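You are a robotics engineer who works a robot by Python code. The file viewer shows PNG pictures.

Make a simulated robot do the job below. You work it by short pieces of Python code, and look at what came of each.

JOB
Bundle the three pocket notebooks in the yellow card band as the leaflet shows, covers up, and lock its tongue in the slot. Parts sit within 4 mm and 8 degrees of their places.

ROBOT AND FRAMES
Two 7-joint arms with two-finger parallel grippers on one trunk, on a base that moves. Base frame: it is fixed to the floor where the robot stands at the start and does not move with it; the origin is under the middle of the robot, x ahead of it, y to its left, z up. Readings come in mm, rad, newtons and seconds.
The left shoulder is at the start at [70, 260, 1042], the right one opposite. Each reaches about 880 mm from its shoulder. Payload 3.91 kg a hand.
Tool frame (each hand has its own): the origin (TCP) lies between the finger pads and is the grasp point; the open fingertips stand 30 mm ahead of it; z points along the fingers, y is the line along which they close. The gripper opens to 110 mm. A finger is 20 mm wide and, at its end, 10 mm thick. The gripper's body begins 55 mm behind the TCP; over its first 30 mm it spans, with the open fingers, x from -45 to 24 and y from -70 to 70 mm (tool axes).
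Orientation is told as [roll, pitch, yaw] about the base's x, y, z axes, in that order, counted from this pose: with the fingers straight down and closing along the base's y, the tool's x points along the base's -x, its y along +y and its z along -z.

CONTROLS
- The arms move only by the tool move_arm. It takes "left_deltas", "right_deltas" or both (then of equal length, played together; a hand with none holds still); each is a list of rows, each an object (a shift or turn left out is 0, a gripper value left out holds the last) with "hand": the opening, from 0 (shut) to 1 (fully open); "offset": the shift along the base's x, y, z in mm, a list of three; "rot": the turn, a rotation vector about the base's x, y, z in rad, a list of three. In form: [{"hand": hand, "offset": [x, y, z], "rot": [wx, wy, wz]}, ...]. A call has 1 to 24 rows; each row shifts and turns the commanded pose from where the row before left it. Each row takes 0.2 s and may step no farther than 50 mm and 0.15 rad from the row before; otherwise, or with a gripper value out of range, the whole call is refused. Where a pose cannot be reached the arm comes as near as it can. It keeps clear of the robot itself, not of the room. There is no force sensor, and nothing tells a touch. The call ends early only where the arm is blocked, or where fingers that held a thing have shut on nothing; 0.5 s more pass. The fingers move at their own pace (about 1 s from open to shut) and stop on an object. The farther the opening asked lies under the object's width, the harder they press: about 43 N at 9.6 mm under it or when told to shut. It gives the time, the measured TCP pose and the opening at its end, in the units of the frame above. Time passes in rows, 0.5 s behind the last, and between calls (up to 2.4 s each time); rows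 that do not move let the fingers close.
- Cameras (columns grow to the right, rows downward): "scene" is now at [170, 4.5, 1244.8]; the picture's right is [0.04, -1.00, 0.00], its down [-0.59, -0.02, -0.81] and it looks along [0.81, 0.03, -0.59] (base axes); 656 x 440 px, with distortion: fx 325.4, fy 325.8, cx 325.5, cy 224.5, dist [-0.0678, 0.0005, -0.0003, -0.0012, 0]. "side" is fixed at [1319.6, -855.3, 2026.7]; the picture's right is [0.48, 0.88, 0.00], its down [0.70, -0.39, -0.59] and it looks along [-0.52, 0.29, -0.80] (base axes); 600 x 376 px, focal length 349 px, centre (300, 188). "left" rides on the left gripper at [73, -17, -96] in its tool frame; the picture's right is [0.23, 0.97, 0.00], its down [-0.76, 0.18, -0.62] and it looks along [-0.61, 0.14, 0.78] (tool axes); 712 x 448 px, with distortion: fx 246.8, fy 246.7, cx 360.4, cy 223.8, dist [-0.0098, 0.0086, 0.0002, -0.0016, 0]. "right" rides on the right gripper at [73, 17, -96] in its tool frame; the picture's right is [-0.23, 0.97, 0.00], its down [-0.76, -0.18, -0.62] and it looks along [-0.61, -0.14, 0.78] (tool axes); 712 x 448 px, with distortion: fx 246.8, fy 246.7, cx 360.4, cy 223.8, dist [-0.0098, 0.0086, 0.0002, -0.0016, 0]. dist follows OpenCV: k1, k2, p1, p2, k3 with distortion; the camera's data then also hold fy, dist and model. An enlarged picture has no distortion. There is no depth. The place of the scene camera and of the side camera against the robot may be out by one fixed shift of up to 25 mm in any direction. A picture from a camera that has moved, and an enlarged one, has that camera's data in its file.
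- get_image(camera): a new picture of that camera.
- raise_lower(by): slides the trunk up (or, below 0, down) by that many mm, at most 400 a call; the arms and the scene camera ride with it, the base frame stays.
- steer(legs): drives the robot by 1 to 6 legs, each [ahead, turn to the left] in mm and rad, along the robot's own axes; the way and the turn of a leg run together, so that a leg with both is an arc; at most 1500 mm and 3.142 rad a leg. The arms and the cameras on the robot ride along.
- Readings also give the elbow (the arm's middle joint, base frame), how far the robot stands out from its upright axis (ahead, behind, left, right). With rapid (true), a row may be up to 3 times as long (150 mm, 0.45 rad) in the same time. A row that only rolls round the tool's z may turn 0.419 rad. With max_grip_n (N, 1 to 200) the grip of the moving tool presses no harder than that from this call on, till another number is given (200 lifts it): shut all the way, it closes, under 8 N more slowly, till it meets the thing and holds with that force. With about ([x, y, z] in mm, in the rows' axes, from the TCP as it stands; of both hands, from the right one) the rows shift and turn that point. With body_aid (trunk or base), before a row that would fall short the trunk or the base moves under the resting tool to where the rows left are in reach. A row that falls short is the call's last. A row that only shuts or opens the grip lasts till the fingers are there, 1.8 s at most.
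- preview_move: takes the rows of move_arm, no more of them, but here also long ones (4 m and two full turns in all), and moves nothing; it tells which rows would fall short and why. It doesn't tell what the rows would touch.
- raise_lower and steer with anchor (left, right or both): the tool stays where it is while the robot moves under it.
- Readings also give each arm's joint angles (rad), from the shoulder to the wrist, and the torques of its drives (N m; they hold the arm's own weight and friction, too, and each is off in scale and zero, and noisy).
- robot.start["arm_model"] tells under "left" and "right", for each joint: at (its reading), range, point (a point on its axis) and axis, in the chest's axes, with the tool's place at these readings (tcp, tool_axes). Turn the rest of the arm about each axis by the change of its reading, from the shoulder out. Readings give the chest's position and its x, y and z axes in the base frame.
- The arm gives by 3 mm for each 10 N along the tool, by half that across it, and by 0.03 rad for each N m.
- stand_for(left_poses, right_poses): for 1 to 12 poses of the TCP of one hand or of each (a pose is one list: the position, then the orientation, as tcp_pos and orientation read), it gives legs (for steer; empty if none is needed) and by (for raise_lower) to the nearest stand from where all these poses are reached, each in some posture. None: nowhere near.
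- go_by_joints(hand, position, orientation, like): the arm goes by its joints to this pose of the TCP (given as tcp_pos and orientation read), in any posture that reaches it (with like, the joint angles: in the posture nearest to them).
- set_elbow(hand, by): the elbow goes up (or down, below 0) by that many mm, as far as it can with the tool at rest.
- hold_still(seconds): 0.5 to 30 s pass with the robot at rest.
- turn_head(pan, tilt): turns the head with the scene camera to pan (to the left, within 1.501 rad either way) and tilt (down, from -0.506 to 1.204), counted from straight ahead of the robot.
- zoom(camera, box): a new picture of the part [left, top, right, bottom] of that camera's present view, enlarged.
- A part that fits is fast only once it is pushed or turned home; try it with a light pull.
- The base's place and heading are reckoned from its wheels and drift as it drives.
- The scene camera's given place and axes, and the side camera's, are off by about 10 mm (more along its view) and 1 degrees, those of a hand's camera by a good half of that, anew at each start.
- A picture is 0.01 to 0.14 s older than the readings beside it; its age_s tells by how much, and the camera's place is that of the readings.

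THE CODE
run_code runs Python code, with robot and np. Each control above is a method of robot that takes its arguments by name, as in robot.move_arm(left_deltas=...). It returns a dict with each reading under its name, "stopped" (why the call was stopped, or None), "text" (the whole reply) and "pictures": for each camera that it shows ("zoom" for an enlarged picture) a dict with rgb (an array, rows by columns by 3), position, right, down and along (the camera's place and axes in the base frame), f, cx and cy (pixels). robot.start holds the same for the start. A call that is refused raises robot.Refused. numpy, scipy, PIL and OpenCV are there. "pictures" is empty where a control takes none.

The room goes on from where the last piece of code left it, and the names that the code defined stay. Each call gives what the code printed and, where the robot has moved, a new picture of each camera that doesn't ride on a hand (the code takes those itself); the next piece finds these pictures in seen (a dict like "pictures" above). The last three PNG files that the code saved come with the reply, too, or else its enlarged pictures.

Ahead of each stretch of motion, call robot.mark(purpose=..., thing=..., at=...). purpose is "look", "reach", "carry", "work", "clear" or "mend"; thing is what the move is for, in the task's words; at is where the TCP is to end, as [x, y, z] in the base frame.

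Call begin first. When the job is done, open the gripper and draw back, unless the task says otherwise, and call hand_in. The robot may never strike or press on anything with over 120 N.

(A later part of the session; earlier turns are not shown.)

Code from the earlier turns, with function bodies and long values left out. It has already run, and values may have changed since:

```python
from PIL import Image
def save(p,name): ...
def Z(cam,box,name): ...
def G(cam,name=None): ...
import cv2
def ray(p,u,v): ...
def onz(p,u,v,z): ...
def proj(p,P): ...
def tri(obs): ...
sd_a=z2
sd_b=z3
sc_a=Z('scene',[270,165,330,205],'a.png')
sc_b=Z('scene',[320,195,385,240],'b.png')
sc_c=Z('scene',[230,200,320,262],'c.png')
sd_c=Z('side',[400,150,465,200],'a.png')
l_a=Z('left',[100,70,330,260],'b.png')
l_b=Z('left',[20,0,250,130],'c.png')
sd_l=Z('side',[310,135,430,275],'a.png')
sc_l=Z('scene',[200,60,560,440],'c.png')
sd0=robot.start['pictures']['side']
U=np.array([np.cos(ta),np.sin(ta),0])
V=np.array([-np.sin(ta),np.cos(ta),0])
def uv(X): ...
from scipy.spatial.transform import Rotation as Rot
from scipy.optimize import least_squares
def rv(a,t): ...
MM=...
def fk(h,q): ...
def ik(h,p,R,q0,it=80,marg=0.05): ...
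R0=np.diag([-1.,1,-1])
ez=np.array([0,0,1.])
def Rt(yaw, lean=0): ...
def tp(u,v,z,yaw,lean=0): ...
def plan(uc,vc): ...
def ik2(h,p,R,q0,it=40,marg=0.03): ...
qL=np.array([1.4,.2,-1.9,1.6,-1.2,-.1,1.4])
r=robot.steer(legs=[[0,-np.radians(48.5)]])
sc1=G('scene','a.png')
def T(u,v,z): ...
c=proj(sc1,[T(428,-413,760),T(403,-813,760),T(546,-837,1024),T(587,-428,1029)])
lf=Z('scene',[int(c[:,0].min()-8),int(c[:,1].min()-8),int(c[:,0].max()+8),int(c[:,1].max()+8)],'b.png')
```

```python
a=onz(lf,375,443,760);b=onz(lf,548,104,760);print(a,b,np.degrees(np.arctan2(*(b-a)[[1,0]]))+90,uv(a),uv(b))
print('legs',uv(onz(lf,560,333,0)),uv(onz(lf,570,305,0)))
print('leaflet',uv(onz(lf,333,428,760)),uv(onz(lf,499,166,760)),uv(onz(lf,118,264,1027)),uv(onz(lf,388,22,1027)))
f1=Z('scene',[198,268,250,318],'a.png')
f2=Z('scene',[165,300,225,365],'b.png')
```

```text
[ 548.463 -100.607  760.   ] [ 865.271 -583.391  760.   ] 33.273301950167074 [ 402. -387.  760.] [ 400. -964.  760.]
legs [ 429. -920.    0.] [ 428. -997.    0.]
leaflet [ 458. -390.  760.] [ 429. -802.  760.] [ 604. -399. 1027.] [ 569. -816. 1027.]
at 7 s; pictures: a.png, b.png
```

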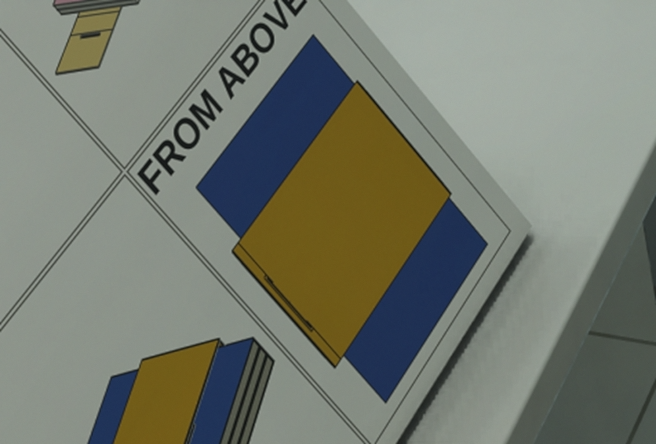

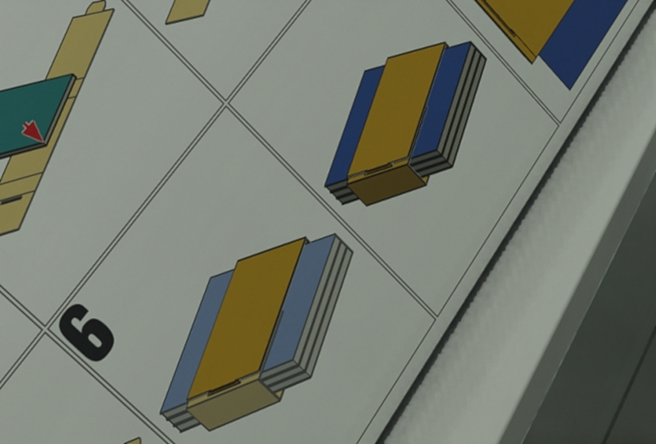

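```python
src=np.float32([(196,187),(313,35),(488,243),(386,402)]);dst=np.float32([(0,0),(105,0),(105,148),(0,148)])
H=cv2.getPerspectiveTransform(src,dst)
print(cv2.perspectiveTransform(np.float32([[(232,250),(334,366),(357,81),(451,193),(237,243),(339,358),(264,277),(311,332)]]),H))
S=np.array([[5,0,100],[0,5,20],[0,0,1.]])
Image.fromarray(cv2.warpPerspective(f1['rgb'],S@H,(700,780),flags=cv2.INTER_CUBIC)).save('a.png')
```

```text
[[[ -7.764  34.01 ]
  [ -8.128 113.272]
  [107.439  34.171]
  [107.378 113.883]
  [ -3.358  33.943]
  [ -3.277 113.113]
  [ -4.586  55.673]
  [ -5.272  92.745]]]
at 7 s; pictures: a.png
```

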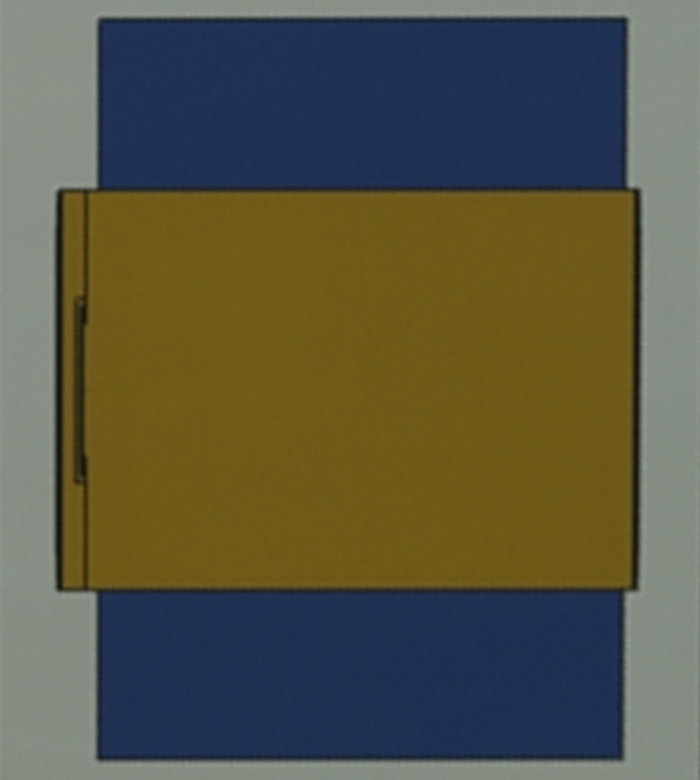

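```python
robot.mark(purpose='reach',thing='yellow card band',at=[936,24,790])
r=robot.steer(legs=[[535,0],[166,np.radians(80)]]); print(r['stopped'])
r=robot.turn_head(pan=0.15,tilt=1.08); print(r['text'])
```

```text
None
time_s: 15.1
left_tcp_pos: [916.7, 105.9, 1341.6]
left_orientation: [-0.001, 0.0, 0.492]
left_gripper_width: 109.9
left_joint angles: [2.297, 0.295, -2.234, 1.227, -1.464, 0.778, 2.306]
left_joint torques: [31.33, -0.72, 4.25, -5.08, -0.14, 0.01, 0.03]
left_elbow: [669.0, 71.5, 1579.5]
right_tcp_pos: [901.7, -372.3, 1350.3]
right_orientation: [0.002, 0.0, 0.49]
right_gripper_width: 109.8
right_joint angles: [2.314, 0.466, -1.471, 2.238, -1.457, 0.785, -2.859]
right_joint torques: [13.09, -1.2, 5.78, -5.6, 0.06, -0.14, 0.18]
right_elbow: [994.9, -603.2, 1591.1]
trunk travel left (down, up): [-862.0, 78.0]
robot x, y, heading: [511.4, -403.5, 0.489]
stands out: [647.0, 284.0, 431.0, 466.0]
chest position: [516.7, -403.2, 1351.7]
chest axes: [[0.8822, 0.4709, -0.0003], [-0.4709, 0.8822, -0.0001], [0.0002, 0.0002, 1.0]]
head pan, tilt: [0.148, 1.08]
at 15 s; pictures: scene, side
```

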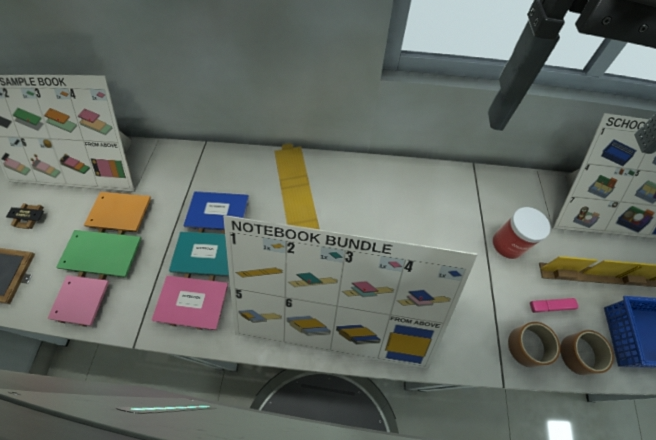

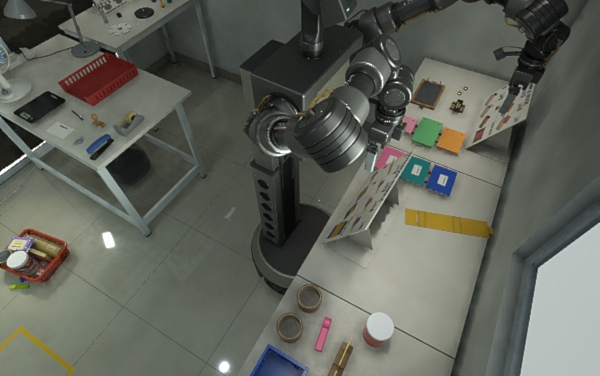

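```python
last=r
pl=G('left','a.png'); pr=G('right','b.png')
s1=Z('scene',[255,135,345,235],'c.png')
```

```text
at 15 s; pictures: a.png, b.png, c.png
```

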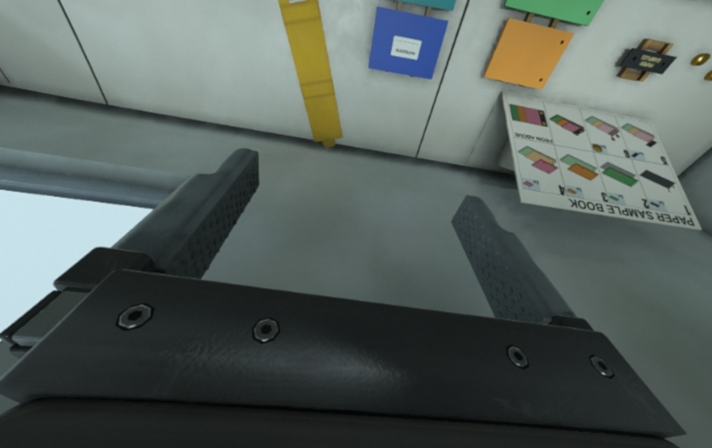

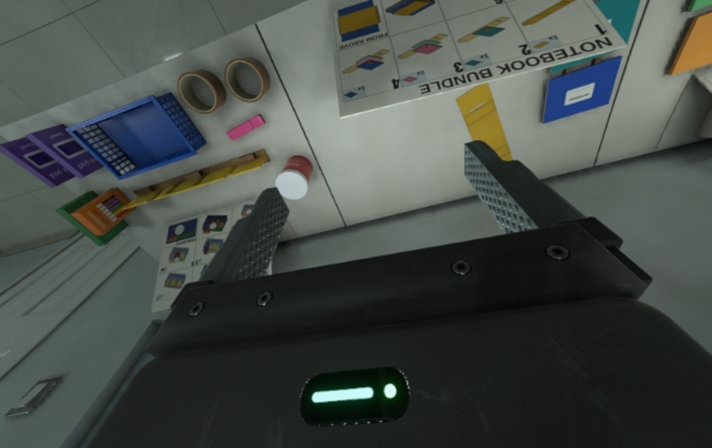

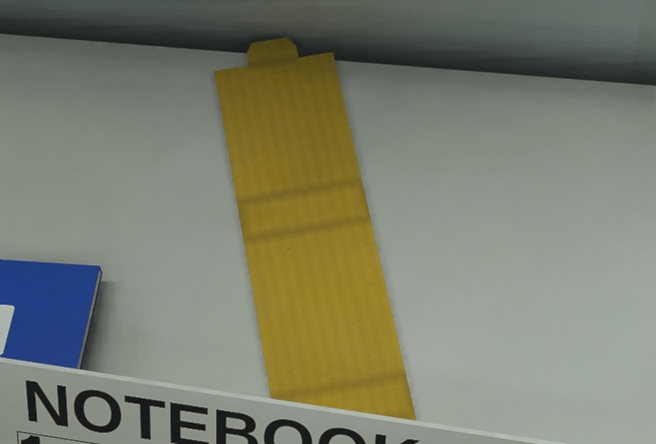

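```python
l1=Z('left',[265,0,470,165],'a.png'); r1=Z('right',[440,40,640,175],'b.png')
s2=Z('scene',[140,180,265,340],'c.png')
```

```text
at 15 s; pictures: a.png, b.png, c.png
```

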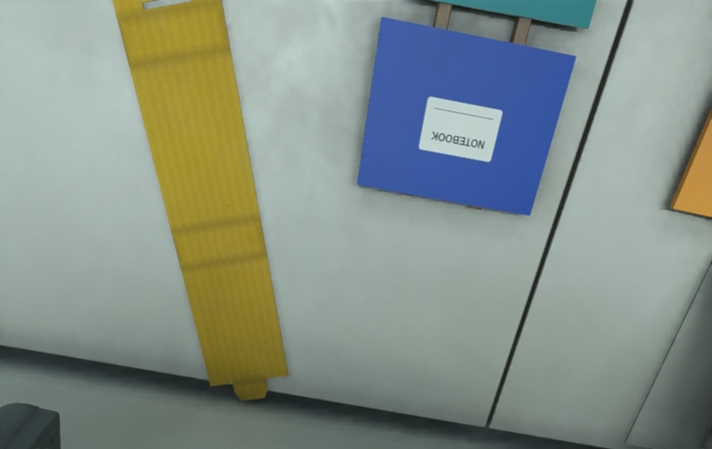

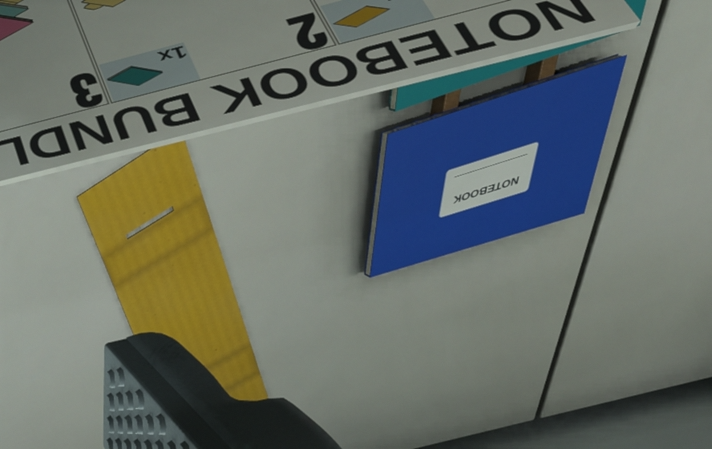

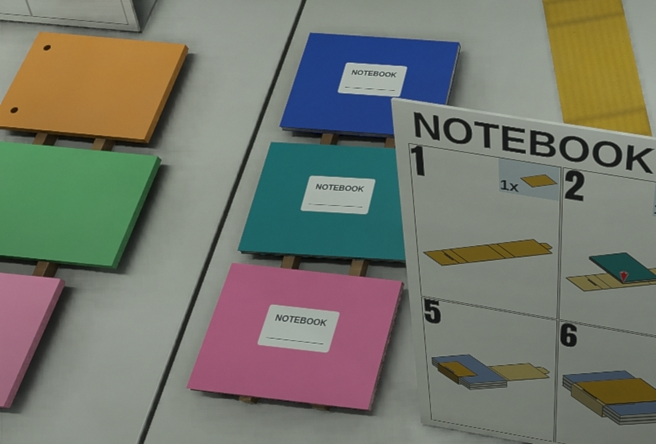

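```python
PAR={}  # name -> [value, prior, sigma]
def addp(n,v,s): v=np.atleast_1d(np.array(v,float)); PAR[n]=[v.copy(),v.copy(),np.ones(len(v))*s]
addp('scene',np.zeros(6),np.array([16,16,18,.015,.015,.015]));addp('side',np.zeros(6),np.array([16,16,18,.015,.015,.015]))
addp('left',np.zeros(6),np.array([3.5,3.5,5,.008,.008,.008]));addp('right',np.zeros(6),np.array([3.5,3.5,5,.008,.008,.008]))
addp('odo',np.zeros(3),np.array([30,30,.05]))
addp('zb',762,30);addp('zn',21,5)
addp('nd',[105,148],[1,1])
addp('bd',[-83,-28.5,115,144.5,255,80],[2,2,2,2,2,.7])
addp('band0',[900,-20,.86],[100,100,1])
for n,c in (('blue0',(781,158)),('teal0',(670,85)),('pink0',(570,18))): addp(n,[*c,.585],[100,100,1])
def val(): return {k:v[0] for k,v in PAR.items()}
def cor(cam,p,Pv=None,ep=1):
    Pv=Pv or val(); c=Pv[cam]; R=np.array([p['right'],p['down'],p['along']]).T
    pos=np.array(p['position'])+R@c[:3]; R=R@Rot.from_rotvec(c[3:]).as_matrix()
    if ep==0 or cam=='side':
        o=Pv['odo'];Rz=rv(ez,o[2]);pos=Rz@pos+[o[0],o[1],0];R=Rz@R
    q=dict(p);q.update(position=pos,right=R[:,0],down=R[:,1],along=R[:,2]);return q
def loc(o,a,b,z): c,s=np.cos(o[2]),np.sin(o[2]);return np.array([o[0]+c*a-s*b,o[1]+s*a+c*b,z])
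def point(k,Pv):
    if isinstance(k,str): return Pv[k]
    if callable(k): return k(Pv)
    n,a,b=k
    if n.startswith('band'):
        bd=Pv['bd'];s=dict(A=bd[0],AB=bd[1],BC=0,CD=bd[2],DE=bd[3],E=bd[4])[a];return loc(Pv[n],s,b*bd[5]/2,Pv['zb'][0])
    return loc(Pv[n],a*Pv['nd'][0]/2,b*Pv['nd'][1]/2,Pv['zb'][0]+(Pv['zn'][0] if len(Pv[n])==3 else Pv[n][3]))
OBS=[]
def ob(cam,p,ep,L,sig=1.5):
    pp={k:v for k,v in p.items() if k!='rgb'}
    OBS.append((cam,pp,ep,L,sig))
def solve(verbose=True):
    names=list(PAR);x0=np.concatenate([PAR[n][0] for n in names]);pr_=np.concatenate([PAR[n][1] for n in names]);sg=np.concatenate([PAR[n][2] for n in names])
    def unp(x):
        d={};i=0
        for n in names: k=len(PAR[n][0]);d[n]=x[i:i+k];i+=k
        return d
    def res(x,split=False):
        Pv=unp(x);out=[]
        for cam,p,ep,L,sig in OBS:
            out.append(((proj(cor(cam,p,Pv,ep),[point(k,Pv) for k,_ in L])-np.array([q for _,q in L]))/sig).ravel())
        return out if split else np.concatenate(out+[(x-pr_)/sg])
    s=least_squares(res,x0,x_scale=np.minimum(sg,10),loss='soft_l1',f_scale=2.5)
    sd=unp(np.sqrt(np.diag(np.linalg.inv(s.jac.T@s.jac))))
    for n,v in unp(s.x).items(): PAR[n][0]=v.copy()
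    if verbose:
        print('max res',[round(float(np.abs(o).max()),1) for o in res(s.x,True)])
        for n in names:
            if not n.startswith('_'): print(n,PAR[n][0],'+-',sd[n])
FL,FR,NR,NL=(1,1),(1,-1),(-1,-1),(-1,1)
b=lambda c:('blue0',*c);t=lambda c:('teal0',*c);k_=lambda c:('pink0',*c);bn=lambda a,s:('band0',a,s)
addp('jb',T(990,-190,760),200);addp('TL',T(587,-428,1029),200);addp('TR',T(546,-837,1029),200);addp('jb2',T(990,-990,760),200);addp('jf2',T(385,-990,760),200)
ob('scene',sc_a,0,[(bn('E',1),(97,241)),(bn('E',-1),(309,142))],3)
ob('scene',sc_b,0,[(bn('A',1),(490,367))],3)
ob('scene',sc_c,0,[(b(FL),(52,211)),(b(FR),(452,85)),(b(NR),(596,237)),(b(NL),(167,390))],2.5)
ob('scene',sc_l,0,[('TL',(301,100)),('TR',(476,68)),('jb',(130,165)),(k_(FL),(208,267)),(k_(FR),(290,236)),(k_(NR),(314,275)),(k_(NL),(235,314))],2)
ob('side',sd_a,0,[(bn('A',1),(115,110)),(bn('A',-1),(110,242)),(bn('AB',1),(222,128)),(bn('BC',1),(279,138)),(bn('CD',1),(513,176)),(bn('DE',1),(573,186)),(bn('BC',-1),(280,269)),(bn('CD',-1),(520,310))],2)
ob('side',sd_b,0,[(bn('E',1),(414,156)),(bn('E',-1),(435,313))],2)
ob('side',sd_c,0,[(b(FL),(488,170)),(b(FR),(426,347)),(b(NR),(247,281)),(b(NL),(316,108)),(t(FL),(291,94)),(t(FR),(224,268)),(t(NR),(54,205))],2)
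ob('side',sd_l,0,[('TL',(421,39)),('TR',(290,253))],2)
ob('left',l_a,0,[(b(FL),(603,357)),(b(FR),(436,408)),(b(NL),(529,236)),(t(NR),(193,138)),(t(NL),(407,31)),(t(FL),(518,209)),(k_(FR),(167,104)),(bn('A',1),(162,296)),(bn('A',-1),(114,347))],2)
ob('left',l_b,0,[(k_(NR),(63,49)),(k_(FR),(343,374)),(k_(FL),(652,238)),(t(NR),(382,418)),(t(NL),(670,271))],2)
ob('left',l1,1,[(b(FL),(530,214)),(b(FR),(358,184)),(b(NR),(381,17)),(b(NL),(575,56)),(bn('E',1),(288,375)),(bn('E',-1),(210,386)),('jb',(489,427))])
ob('right',r1,1,[(b(FL),(584,212)),(b(FR),(371,277)),(b(NR),(387,133)),(b(NL),(626,56)),(bn('A',-1),(78,198)),('jb',(538,417)),('TL',(640,22))])
ob('right',pr,1,[('TR',(340,116)),('jb2',(346,226)),('jf2',(256,24))],1)
ob('left',pl,1,[('jb2',(107,104))],1)
ob('scene',s1,1,[(bn('E',1),(215,71)),(bn('E',-1),(332,52)),(b(FR),(100,266))],2)
ob('scene',s2,1,[(b(FL),(310,33)),(b(FR),(460,41)),(b(NL),(280,127)),(t(FL),(271,142)),(t(NL),(238,251)),(k_(FL),(232,264)),(k_(FR),(402,281)),(k_(NR),(369,409)),(k_(NL),(187,388)),('TL',(392,99))])
ob('scene',seen['scene'],1,[('TR',(476,253)),('jb2',(474,163)),('jf2',(503,388)),('jb',(206,141))],1)
solve()
```

```text
max res [0.5, 0.3, 0.5, 4.3, 0.7, 0.6, 0.8, 0.7, 1.2, 0.6, 1.0, 1.0, 1.0, 0.1, 0.8, 0.7, 0.8]
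scene [ 0.188 -2.398 14.801  0.011  0.    -0.002] +- [3.429 3.199 2.736 0.003 0.004 0.003]
side [-0.519  5.3   -9.56  -0.005 -0.008  0.004] +- [7.311 8.205 6.762 0.005 0.005 0.004]
left [ 0.757 -3.333  3.287 -0.006  0.006  0.01 ] +- [2.847 2.831 2.651 0.004 0.004 0.002]
right [-0.616  0.457 -9.638  0.    -0.011  0.013] +- [2.725 2.824 3.103 0.004 0.004 0.004]
odo [20.857 23.132 -0.016] +- [2.931 2.463 0.002]
zb [761.292] +- [3.453]
zn [20.56] +- [0.804]
nd [105.105 148.088] +- [0.464 0.586]
bd [-82.467 -28.7   115.421 144.991 254.139  79.761] +- [0.818 1.016 0.876 1.053 1.051 0.473]
band0 [928.214 -32.128   0.847] +- [2.708 2.904 0.004]
blue0 [814.45  159.284   0.567] +- [2.979 2.924 0.005]
teal0 [711.47   96.394   0.582] +- [2.948 2.759 0.006]
pink0 [608.86   33.497   0.532] +- [3.004 2.73  0.005]
jb [971.035 379.918 758.799] +- [3.495 4.703 5.153]
TL [ 753.15   -23.907 1025.243] +- [2.605 2.987 3.551]
TR [ 944.143 -396.609 1023.521] +- [2.773 2.933 4.07 ]
jb2 [1383.549 -309.965  760.111] +- [5.753 4.228 6.932]
jf2 [ 874.595 -623.166  738.752] +- [ 4.448  6.477 15.279]
at 15 s; pictures: none, as the robot has not moved
```

```python
ta=np.radians(30.0); U=np.array([np.cos(ta),np.sin(ta),0]); V=np.array([-np.sin(ta),np.cos(ta),0]); RT=rv(ez,ta)
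def uv(X): X=np.array(X,float);return np.array([X@U,X@V,X[2]]).round(1)
def Rof(o): return Rot.from_euler('xyz',o).as_matrix()@R0
def cur(h): return np.array(last[h+'_tcp_pos'],float),Rof(last[h+'_orientation'])
def W(u,v,z,yaw,lean=0):
    p,R=tp(u,v,z,yaw,lean);return RT@p,RT@R
def prev(h,L):
    p,R=cur(h);rows=[]
    for w in L:
        rows.append(dict(offset=(w[0]-p).tolist(),rot=Rot.from_matrix(w[1]@R.T).as_rotvec().tolist()));p,R=w[0],w[1]
    print(robot.preview_move(**{h+'_deltas':rows})['text'])
def model(h,L,q=None):
    C=np.array(last['chest axes']);c=np.array(last['chest position']);q=np.array(last[h+'_joint angles']) if q is None else q
    for w in L:
        q,e,mg=ik2(h,C@(w[0]-c),C@w[1],q);pts=fk(h,q)[2]@C+c
        print(round(e),round(mg,2),q.round(2),uv(pts[3]).round(),uv(pts[4]).round())
Pv=val()
for n in ['TL','TR','jb','jb2']: print(n,uv(Pv[n]))
for n in ['blue0','teal0','pink0']: print(n,uv([*Pv[n][:2],0]),np.degrees(Pv[n][2])-30)
print('C',uv(loc(Pv['band0'],57.5,0,761)),np.degrees(Pv['band0'][2])-30,'robot',uv(last['chest position']))
sc=cor('scene',seen['scene']);print('blind',uv(onz(sc,320,229,761)),uv(onz(sc,420,244,761)),uv(sc['position']))
print(uv(cur('left')[0]),uv(cur('right')[0]))
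L1=[W(842,-474,900,-161),W(842,-474,761,-161),W(830,-610,761,-90),W(664,-272,900,-87),W(664,-272,775,-87),W(830,-610,850,0),W(830,-610,765,0)]
L2=[W(842,-474,900,-161),W(842,-474,761,-161),W(830,-610,761,90),W(800,-400,850,180),W(664,-272,900,-87),W(664,-272,775,-87),W(830,-610,850,180),W(830,-610,765,180),W(544,-275,775,-90)]
for L in (L1,L2): model('left',L);prev('left',L)
```

```text
TL [ 640.3 -397.3 1025.2]
TR [ 619.3 -815.5 1023.5]
jb [1030.9 -156.5  758.8]
jb2 [1043.2 -960.2  760.1]
blue0 [ 785.  -269.3    0. ] 2.5101627634046153
teal0 [ 664.3 -272.3    0. ] 3.3528441329521073
pink0 [ 544.  -275.4    0. ] 0.4734196186288777
C [ 842.3 -473.7  761. ] 18.515970944596198 robot [ 245.9 -607.5 1351.7]
blind [ 772.1 -539.7  761. ] [ 759.1 -794.3  761. ] [ 387.4 -598.3 1496.2]
[ 846.8 -366.6 1341.6] [ 594.7 -773.3 1350.3]
0 0.24 [ 1.39  0.21 -1.84  1.12 -1.22 -0.03 -0.28] [ 695. -311. 1278.] [ 844. -473. 1198.]
0 0.36 [ 1.03  0.01 -1.39  0.39 -1.11 -0.34 -0.95] [ 651. -386. 1162.] [ 849. -449. 1054.]
0 0.16 [ 0.76 -0.25 -0.42  0.47 -0.38 -1.23 -0.7 ] [ 592. -463. 1107.] [ 783. -554. 1007.]
39 0.03 [ 0.01  0.01  0.23  2.03  0.03 -1.98 -1.76] [ 359. -339.  974.] [ 576. -296. 1051.]
0 0.26 [ 0.01  0.06  0.13  1.71  0.34 -1.74 -1.94] [ 361. -325.  975.] [ 594. -304.  982.]
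0 0.12 [ 0.62 -0.28 -0.42  0.97  0.34 -1.65  0.2 ] [ 553. -476. 1076.] [ 754. -595. 1064.]
0 0.15 [ 0.72 -0.25 -0.39  0.55 -0.3  -1.29  0.77] [ 583. -464. 1098.] [ 777. -558. 1007.]
left hand would fall short: row 3, 7 (row 3: joint 3 at its end (1 is at the shoulder); short by 23.0 mm and 0.209 rad; another posture of the arm reaches the last pose; with body_aid the robot looks for a place from which the rows are in reach)
0 0.24 [ 1.39  0.21 -1.84  1.12 -1.22 -0.03 -0.28] [ 695. -311. 1278.] [ 844. -473. 1198.]
0 0.36 [ 1.03  0.01 -1.39  0.39 -1.11 -0.34 -0.95] [ 651. -386. 1162.] [ 849. -449. 1054.]
28 0.03 [ 1.16 -0.32 -2.54  0.45 -0.76  0.48 -1.92] [ 634. -496. 1188.] [ 789. -610. 1054.]
0 0.27 [ 1.26  0.43 -1.75  1.3  -1.19 -0.19 -0.68] [ 666. -231. 1236.] [ 812. -391. 1146.]
0 0.23 [ 1.29  0.93 -1.78  1.99 -1.23 -0.32  1.1 ] [ 572.  -72. 1276.] [ 686. -260. 1194.]
0 0.37 [ 0.86  0.84 -1.5   1.63 -1.09 -0.48  0.74] [ 542.  -96. 1173.] [ 687. -244. 1064.]
0 0.2 [ 1.21 -0.2  -1.64  0.5  -1.26 -0.17 -0.85] [ 661. -467. 1221.] [ 839. -600. 1146.]
8 0.03 [ 1.11 -0.37 -2.54  0.28 -0.82  0.52 -0.45] [ 617. -514. 1174.] [ 788. -622. 1055.]
0 0.41 [ 0.62  0.97 -1.45  1.97 -1.06 -0.71  0.8 ] [ 476.  -59. 1160.] [ 580. -240. 1054.]
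left hand would fall short: row 3, 8 (row 3: joint 3 at its end (1 is at the shoulder); short by 25.0 mm and 0.349 rad; another posture of the arm reaches the last pose; with body_aid the robot looks for a place from which the rows are in reach)
at 15 s; pictures: scene, side
```

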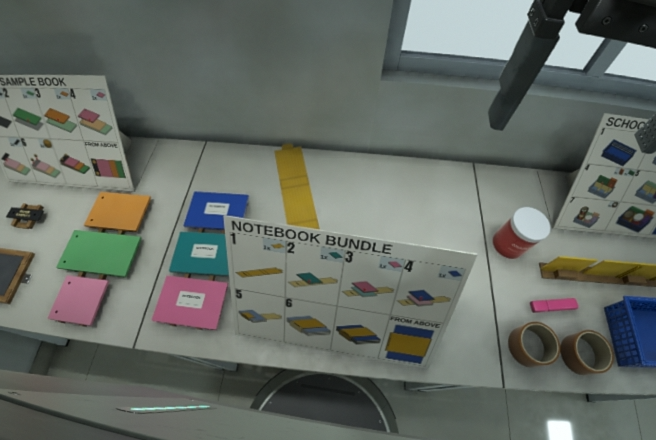

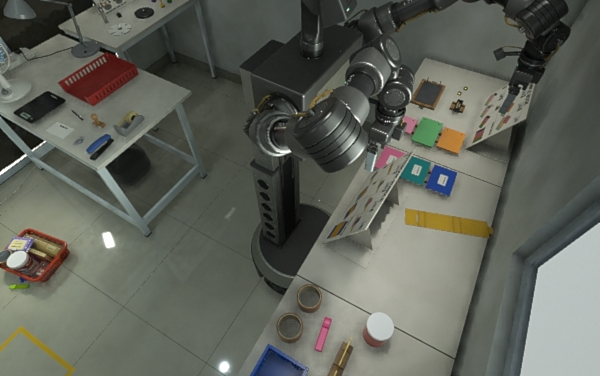

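```python
robot.mark(purpose='reach',thing='yellow card band',at=[966,11,791])
last=robot.steer(legs=[[60,0]]); print(last['stopped'],last['robot x, y, heading'],uv(last['chest position']))
L1=[W(842,-474,900,-161),W(842,-474,761,-161),W(810,-610,761,-90),W(810,-610,830,-90),W(664,-272,860,-87),W(664,-272,775,-87),W(664,-272,820,-87),W(810,-450,820,-45),W(810,-610,820,0),W(810,-610,765,0),W(810,-450,850,-45),W(544,-275,850,-90),W(544,-275,775,-90)]
prev('left',L1)
prev('left',L1[:4]+[W(810,-450,830,-90),W(810,-450,761,-90),W(810,-480,830,-90,-30),W(810,-490,840,-90,-40),W(810,-500,850,-90,-50)])
prev('right',[W(750,-750,1100,-135),W(810,-740,900,90),W(810,-740,761,90),W(810,-730,790,90,30),W(810,-720,800,90,40),W(810,-710,810,90,50)])
```

```text
None [569.7, -370.4, 0.486] [ 315.2 -608.7 1350.8]
every row is in reach
left hand would fall short: row 9 (row 9: joint 2, 3, 5 at its end (1 is at the shoulder); short by 15.0 mm and 0.175 rad; no clear posture reaches the last pose from here; it does with the tool turned by [-0.105, -0.192, -0.14] rad about the base axes; with body_aid the robot looks for a place from which the rows are in reach)
right hand would fall short: row 5, 6 (row 5: the arm would meet the robot's body; short by 14.0 mm and 0.157 rad; no clear posture reaches the last pose from here; it does with the tool turned by [0.227, 0.14, 0.0] rad about the base axes; with body_aid the robot looks for a place from which the rows are in reach)
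at 17 s; pictures: scene, side
```

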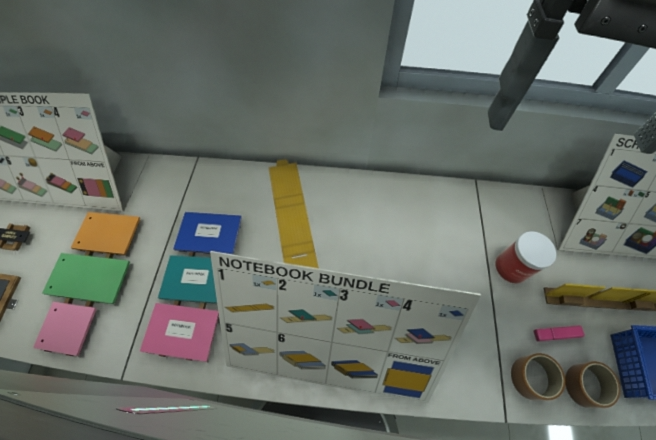

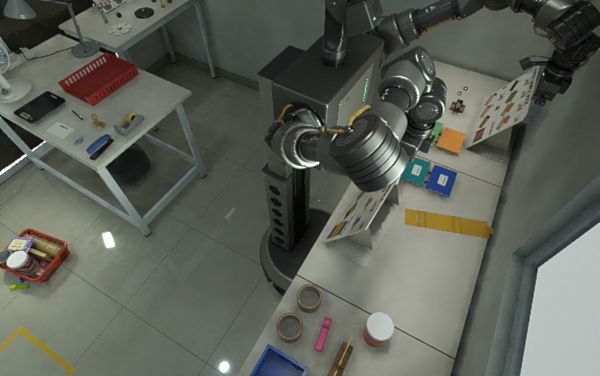

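```python
addp('odo1',np.zeros(3),np.array([4,4,.005]))
def cor(cam,p,Pv=None,ep=2):
    Pv=Pv or val(); c=Pv[cam]; R=np.array([p['right'],p['down'],p['along']]).T
    pos=np.array(p['position'])+R@c[:3]; R=R@Rot.from_rotvec(c[3:]).as_matrix()
    if ep==0 or cam=='side':
        o=Pv['odo'];Rz=rv(ez,o[2]);pos=Rz@pos+[o[0],o[1],0];R=Rz@R
    elif ep==1:
        o=Pv['odo1'];Rz=rv(ez,o[2]);c0=np.array([515,-403,0.]);pos=Rz@(pos-c0)+c0+[o[0],o[1],0];R=Rz@R
    q=dict(p);q.update(position=pos,right=R[:,0],down=R[:,1],along=R[:,2]);return q
def tipof(h): p,R=cur(h);return p+30*R[:,2]
def mkrows(h,L,step,rstep,start=None):
    p,R=start or cur(h);rows=[]
    for w in L:
        p1,R1=w[0],w[1];opt=w[2] if len(w)>2 else {}
        r=Rot.from_matrix(R1@R.T).as_rotvec();t0=p+30*R[:,2];t1=p1+30*R1[:,2]
        n=opt.get('n') or max(1,int(np.ceil(max(max(np.linalg.norm(p1-p),np.linalg.norm(t1-t0))/opt.get('step',step),np.linalg.norm(r)/rstep))))
        pp=p
        for i in range(1,n+1):
            Ri=Rot.from_rotvec(r*i/n).as_matrix()@R;pi=t0+(t1-t0)*i/n-30*Ri[:,2]
            row=dict(offset=(pi-pp).tolist(),rot=(r/n).tolist());pp=pi
            if 'g' in opt: row['hand']=opt['g']/110
            rows.append(row)
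        p,R=p1,R1
    return rows
def show(h):
    p,R=cur(h);Rl=RT.T@R
    print(h,'tip',uv(tipof(h)),'zaxis',Rl[:,2].round(3),'yaxis',Rl[:,1].round(3),'w',last[h+'_gripper_width'],'elbow',uv(last[h+'_elbow']).round(),'q',np.round(last[h+'_joint angles'],2),'tq',last[h+'_joint torques'],'chest',last['chest position'][2])
CMD={}
def go(left=None,right=None,step=40,rstep=0.14,fromcmd=False,**kw):
    global last
    R_={h:mkrows(h,L,step,rstep,CMD.get(h) if fromcmd else None) for h,L in (('left',left),('right',right)) if L}
    n=max(len(v) for v in R_.values())
    for v in R_.values(): v+= [dict(offset=[0,0,0])]*(n-len(v))
    for i in range(0,n,24):
        last=robot.move_arm(**{h+'_deltas':v[i:i+24] for h,v in R_.items()},**kw)
        if last['stopped']: print('STOPPED',last['stopped']);break
    for h,L in (('left',left),('right',right)):
        if L: CMD[h]=(L[-1][0],L[-1][1]);show(h)
def Wp(u,v,z,yaw,lean=0,**o): return (*W(u,v,z,yaw,lean),o)
s3=Z('scene',[255,150,345,270],'c.png'); s4=Z('scene',[130,200,255,370],'d.png')
robot.mark(purpose='reach',thing='yellow card band',at=[966,11,791])
go(left=[Wp(842,-474,880,-161.5,g=96)])
l2=G('left','a.png')
save(s3,'b.png');save(s4,'c.png')
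```

```text
left tip [ 833.5 -475.4  882.7] zaxis [-0.011 -0.006 -1.   ] yaxis [ 0.318 -0.948  0.002] w 96.2 elbow [ 761. -301. 1322.] q [ 1.54  0.23 -2.22  1.52 -0.92  0.01  0.08] tq [32.74, 0.96, 5.83, -1.32, -0.12, -0.13, 0.06] chest 1351.0
at 21 s; pictures: scene, side, a.png, b.png, c.png
```

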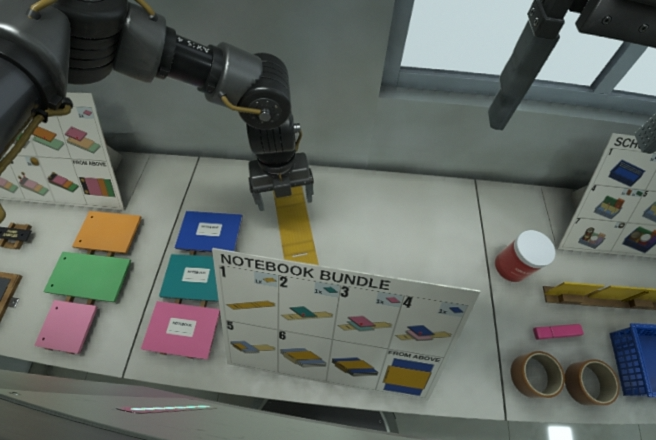

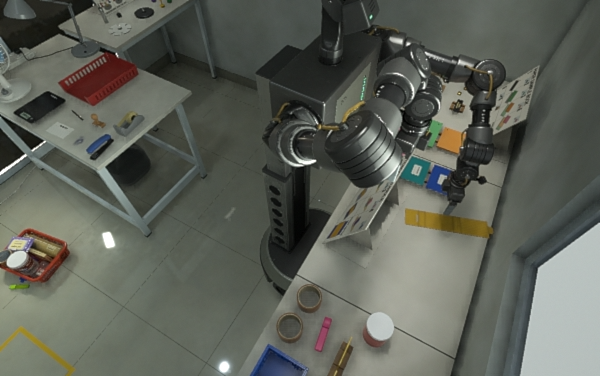

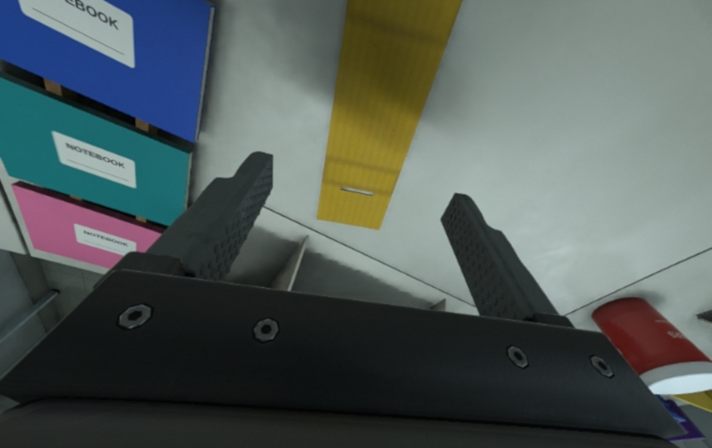

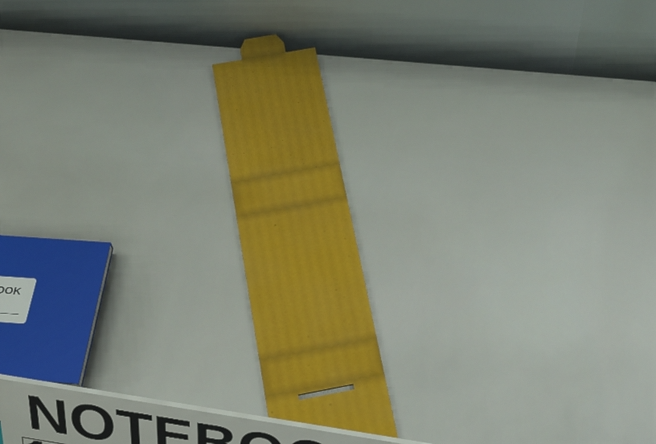

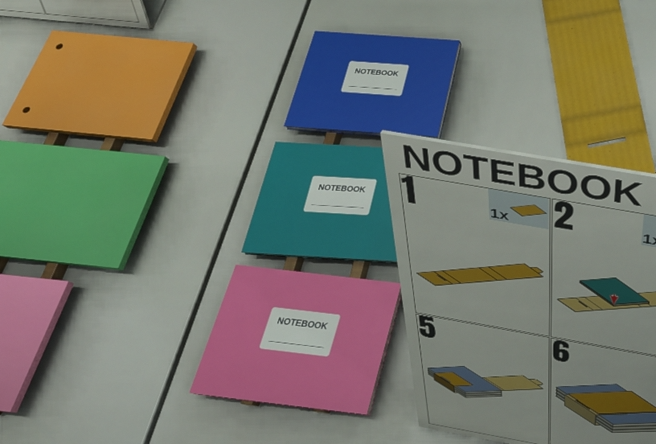

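```python
print(last['robot x, y, heading'],last['chest position'],last['left_tcp_pos'],last['left_orientation'])
r=robot.get_image(camera='left');print(r['text'],r.keys())
p,R=cur('left');print(p+R@[73,-17,-96],l2['position'], R.T@(l2['position']-p))
p0=robot.start;print(Rof(p0['left_orientation']).T@(l_a['position']-p0['left_tcp_pos']))
l3=Z('left',[290,120,440,240],'a.png');l4=Z('left',[0,0,250,270],'b.png');s5=Z('scene',[235,150,330,220],'c.png')
```

```text
[569.8, -370.4, 0.486] [570.1, -372.4, 1351.0] [959.7, 5.3, 912.7] [0.002, -0.012, -2.294]
taken dict_keys(['stopped', 'text', 'taken', 'pictures'])
[ 995.881   72.264 1007.783] [ 994.4   71.  1007.5] [ 71.076 -17.274 -95.695]
[ 71.679 -17.568 -96.011]
at 21 s; pictures: a.png, b.png, c.png
```

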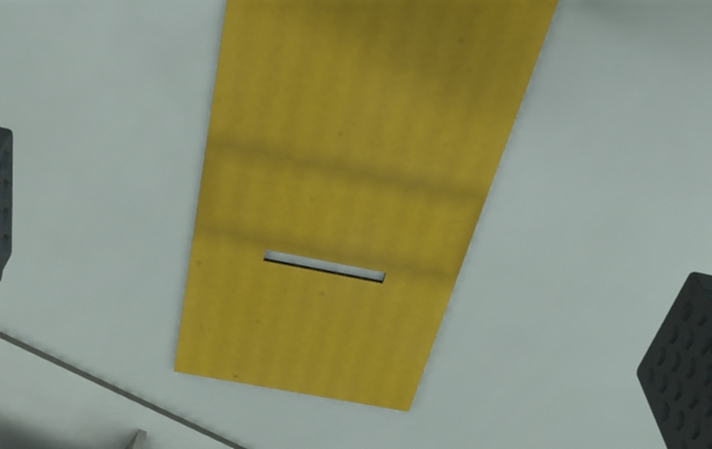

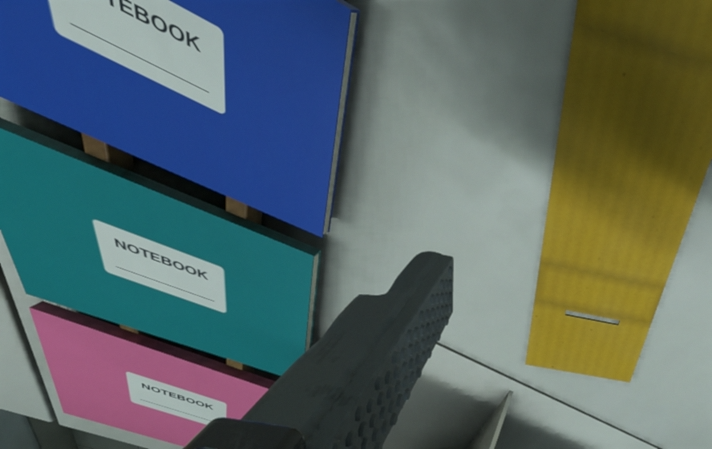

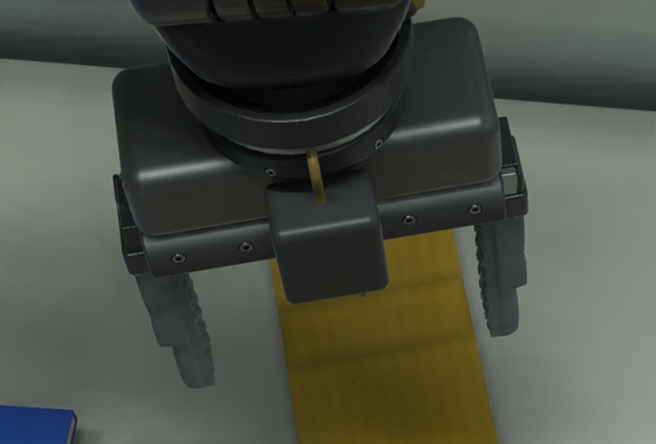

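```python
NOM={}
for h,sg in (('left',-1),('right',1)):
    pc=np.array([71.6,sg*17.0,-95.9]); NOM[h]=None
def camR(p): return np.array([p['right'],p['down'],p['along']]).T
for h,pp,rd in (('left',l_a,robot.start),('left',l2,last),('right',G('right'),last)):
    R=Rof(rd[h+'_orientation']);print(h,R.T@(pp['position']-rd[h+'_tcp_pos']),(R.T@camR(pp)).T)
fl1=Z('left',[225,135,315,205],'a.png');fl2=Z('left',[415,180,505,250],'b.png')
fr1=Z('right',[240,170,330,240]);fr2=Z('right',[430,125,520,195])
Image.fromarray(np.hstack([fr1['rgb'],fr2['rgb']])).save('c.png')
```

```text
left [ 71.679 -17.568 -96.011] [[ 0.228  0.974 -0.002]
 [-0.761  0.177 -0.624]
 [-0.607  0.143  0.781]]
left [ 71.076 -17.274 -95.695] [[ 0.226  0.974  0.003]
 [-0.761  0.178 -0.623]
 [-0.608  0.138  0.782]]
right [ 73.843  16.427 -96.141] [[-0.226  0.974  0.002]
 [-0.763 -0.176 -0.623]
 [-0.606 -0.142  0.783]]
Traceback (most recent call last):
  File "code24", line 8, in <module>
    fr1=Z('right',[240,170,330,240]);fr2=Z('right',[430,125,520,195])
TypeError: Z() missing 1 required positional argument: 'name'
at 21 s; pictures: a.png, b.png
```

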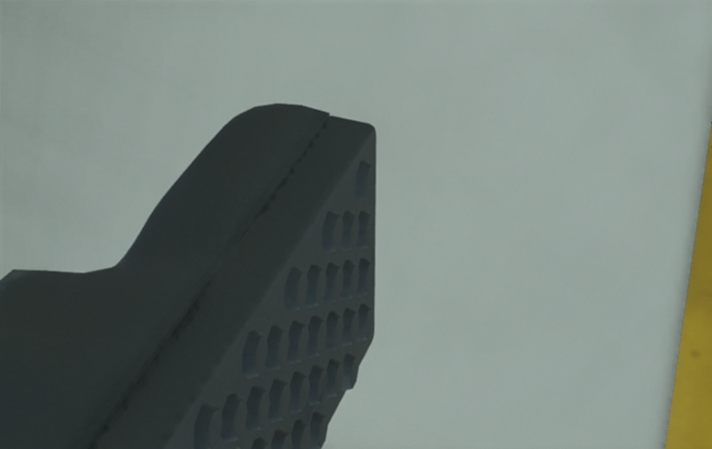

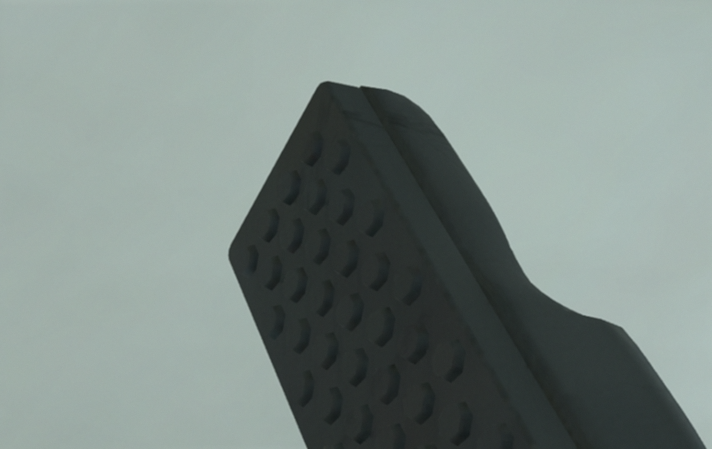

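```python
def Z(cam,box,name=None):
    p=robot.zoom(camera=cam,box=[int(round(x)) for x in box])['pictures']['zoom']
    if name: save(p,name)
    return p
def toolcam(h,p):
    sg=1 if h=='left' else -1
    q={k:v for k,v in p.items()}
    M=np.array([[sg*.2268,.9739,0],[-.7617,sg*.1774,-.623],[-.6068,sg*.1413,.7822]]);u_,_,v_=np.linalg.svd(M);M=u_@v_
    q.update(position=np.array([72.8,-sg*17.,-96.]),right=M[0],down=M[1],along=M[2]);return q
addp('fing',[10,0,30],np.array([1.5,.4,.5]))
def fp(sx,sy,w): return lambda Pv:np.array([sx*Pv['fing'][0],sy*(w/2+Pv['fing'][1]),Pv['fing'][2]])
ob('left',toolcam('left',fl1),2,[(fp(1,-1,96.1),(376,123)),(fp(-1,-1,96.1),(373,338))],3)
ob('left',toolcam('left',fl2),2,[(fp(1,1,96.1),(321,80)),(fp(-1,1,96.1),(227,253))],3)
ob('left',l3,2,[(bn('A',1),(174,371)),(bn('A',-1),(409,411))],2.5)
ob('left',l3,2,[(bn('BC',1),(206,142)),(bn('BC',-1),(487,195)),(bn('AB',1),(194,230)),(bn('AB',-1),(458,277))],4)
ob('left',l4,2,[(b(NR),(322,237)),(b(FR),(350,12)),(t(FR),(313,254)),(t(NL),(26,293)),(k_(FL),(30,307)),(k_(NL),(65,412))],2)
ob('scene',s3,2,[(bn('E',1),(212,64)),(bn('E',-1),(315,47)),(b(FR),(111,242))],2)
ob('scene',s3,2,[(bn('DE',1),(231,182)),(bn('DE',-1),(339,163)),(bn('CD',1),(236,216)),(bn('CD',-1),(346,197)),(bn('BC',1),(259,359)),(bn('BC',-1),(376,338)),(bn('AB',1),(265,396)),(bn('AB',-1),(384,375))],2.5)
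ob('scene',s4,2,[(b(FL),(315,31)),(b(FR),(460,40)),(b(NL),(285,126)),(t(FL),(275,142)),(t(NL),(242,253)),(k_(FL),(235,265)),(k_(NR),(369,415)),(k_(NL),(190,393)),('TL',(381,131))])
fr1=Z('right',[240,170,330,240],'a.png');fr2=Z('right',[430,125,520,195],'b.png')
solve()
```

```text
max res [1.0, 1.0, 0.9, 4.7, 1.1, 0.5, 1.0, 0.8, 1.6, 1.4, 1.3, 1.1, 0.9, 0.2, 0.8, 0.5, 0.7, 1.0, 1.4, 1.2, 1.2, 0.8, 0.4, 0.9, 0.8]
scene [ 4.122 -4.424 17.479  0.01   0.004  0.002] +- [2.28  2.089 1.908 0.002 0.003 0.003]
side [ -7.165  13.61  -10.484  -0.004  -0.005   0.008] +- [6.244 7.502 5.909 0.004 0.004 0.003]
left [-1.994 -1.801 11.    -0.003 -0.003  0.007] +- [0.335 0.402 1.191 0.002 0.002 0.002]
right [-3.537  2.706 -7.781 -0.002 -0.017  0.014] +- [2.282 2.343 2.524 0.003 0.003 0.003]
odo [22.499 24.657 -0.014] +- [1.268 1.935 0.002]
zb [758.784] +- [1.617]
zn [20.102] +- [0.636]
nd [105.131 148.378] +- [0.367 0.449]
bd [-82.449 -28.287 115.117 144.629 253.959  79.91 ] +- [0.664 0.737 0.793 0.935 0.874 0.408]
band0 [935.528 -36.388   0.846] +- [0.525 0.612 0.003]
blue0 [822.159 156.019   0.565] +- [0.79  0.537 0.004]
teal0 [718.412  94.169   0.58 ] +- [0.884 0.605 0.004]
pink0 [615.578  31.381   0.53 ] +- [1.044 0.812 0.004]
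jb [978.892 373.813 757.529] +- [1.694 2.998 3.922]
TL [ 759.318  -26.352 1023.208] +- [0.997 1.742 2.55 ]
TR [ 949.929 -400.442 1021.058] +- [2.059 1.743 3.11 ]
jb2 [1392.003 -315.76   757.466] +- [4.756 2.924 5.371]
jf2 [ 880.355 -629.708  731.895] +- [ 3.913  5.895 14.835]
odo1 [-0.086  0.196  0.001] +- [1.073 0.779 0.002]
fing [ 9.648  0.407 29.689] +- [0.175 0.393 0.506]
at 21 s; pictures: a.png, b.png
```

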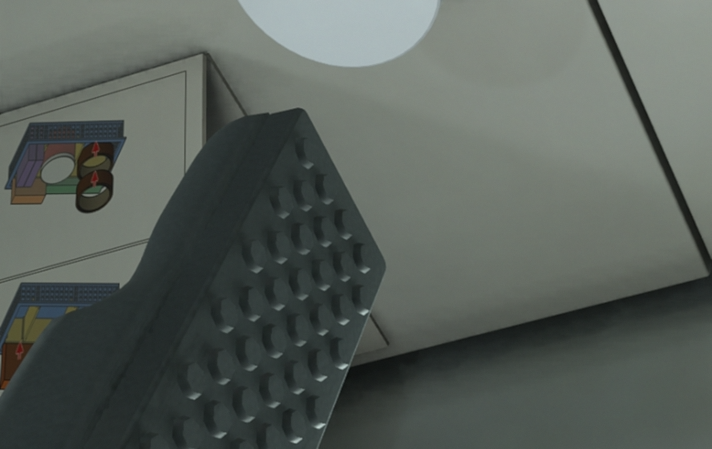

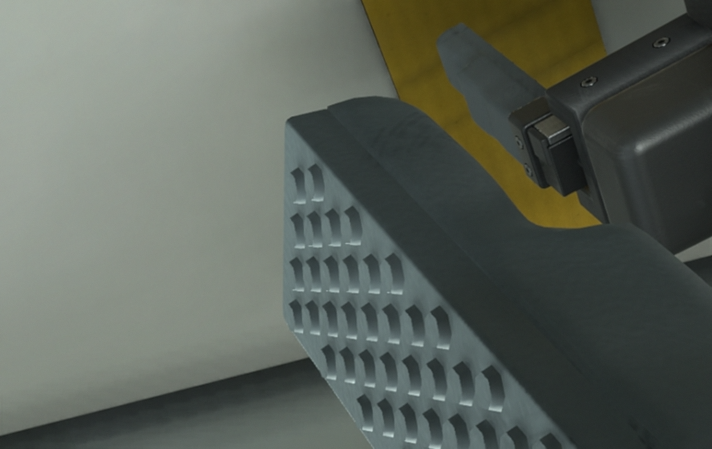

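```python
for h in ('left','right'): PAR[h][2]=np.array([4,4,9,.009,.009,.009])
ob('right',toolcam('right',fr1),2,[(fp(1,-1,109.9),(304,107)),(fp(-1,-1,109.9),(387,266))],3)
ob('right',toolcam('right',fr2),2,[(fp(1,1,109.9),(285,119)),(fp(-1,1,109.9),(283,318))],3)
OBS[3][3][:]=[o for o in OBS[3][3] if o[0]!=k_(FR)]
solve();Pv=val()
c=uv(loc(Pv['band0'],70,0,Pv['zb'][0]));yb=np.degrees(Pv['band0'][2])-30;print(c,yb)
go(left=[Wp(c[0],c[1],c[2]+30,yb-180),Wp(c[0],c[1],c[2]+8,yb-180,step=12)],step=30)
l5=G('left','a.png');l6=Z('left',[235,110,495,290],'b.png')
```

```text
max res [0.7, 1.2, 1.0, 2.2, 1.0, 0.4, 1.0, 0.6, 1.7, 1.3, 1.2, 1.0, 0.8, 0.4, 0.9, 0.9, 0.8, 0.9, 1.0, 1.1, 1.2, 0.7, 0.4, 0.9, 0.9, 0.4, 0.2]
scene [ 5.499 -6.641 17.917  0.009  0.002  0.   ] +- [2.089 1.775 1.706 0.002 0.003 0.002]
side [-3.679 15.273 -9.562 -0.003 -0.007  0.007] +- [5.957 7.155 5.694 0.004 0.004 0.003]
left [-2.169 -1.806 10.119 -0.004 -0.002  0.006] +- [0.314 0.407 1.279 0.002 0.002 0.001]
right [-3.201  6.586 -4.051  0.003 -0.015  0.012] +- [0.247 0.448 1.28  0.002 0.001 0.002]
odo [22.759 24.126 -0.014] +- [1.146 1.866 0.002]
zb [759.878] +- [1.55]
zn [20.052] +- [0.623]
nd [105.014 148.199] +- [0.345 0.403]
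bd [-82.312 -28.222 114.964 144.441 253.52   79.817] +- [0.648 0.734 0.785 0.922 0.835 0.395]
band0 [935.82  -36.04    0.848] +- [0.517 0.588 0.003]
blue0 [822.265 155.884   0.567] +- [0.71  0.546 0.003]
teal0 [718.645  94.113   0.582] +- [0.801 0.585 0.004]
pink0 [615.998  31.28    0.532] +- [0.924 0.749 0.004]
jb [978.397 374.338 757.364] +- [1.539 3.045 3.977]
TL [ 760.86   -25.356 1022.759] +- [0.745 1.696 2.395]
TR [ 951.749 -399.291 1021.772] +- [1.783 1.394 3.071]
jb2 [1390.199 -314.004  759.971] +- [4.643 2.686 5.226]
jf2 [ 882.647 -629.381  730.142] +- [ 3.324  5.383 14.153]
odo1 [-0.297  0.197  0.001] +- [1.059 0.78  0.002]
fing [ 9.678  0.726 29.623] +- [0.137 0.432 0.515]
[ 858.8 -476.8  759.9] 18.567159169851863
left tip [ 857.4 -477.   768.2] zaxis [ 0.001  0.006 -1.   ] yaxis [ 0.317 -0.948 -0.005] w 96.2 elbow [ 740. -340. 1216.] q [ 1.25  0.13 -2.18  1.04 -0.87  0.02 -0.19] tq [33.69, 1.12, 4.69, -0.64, -0.15, -0.16, 0.16] chest 1351.5
at 23 s; pictures: scene, side, a.png, b.png
```

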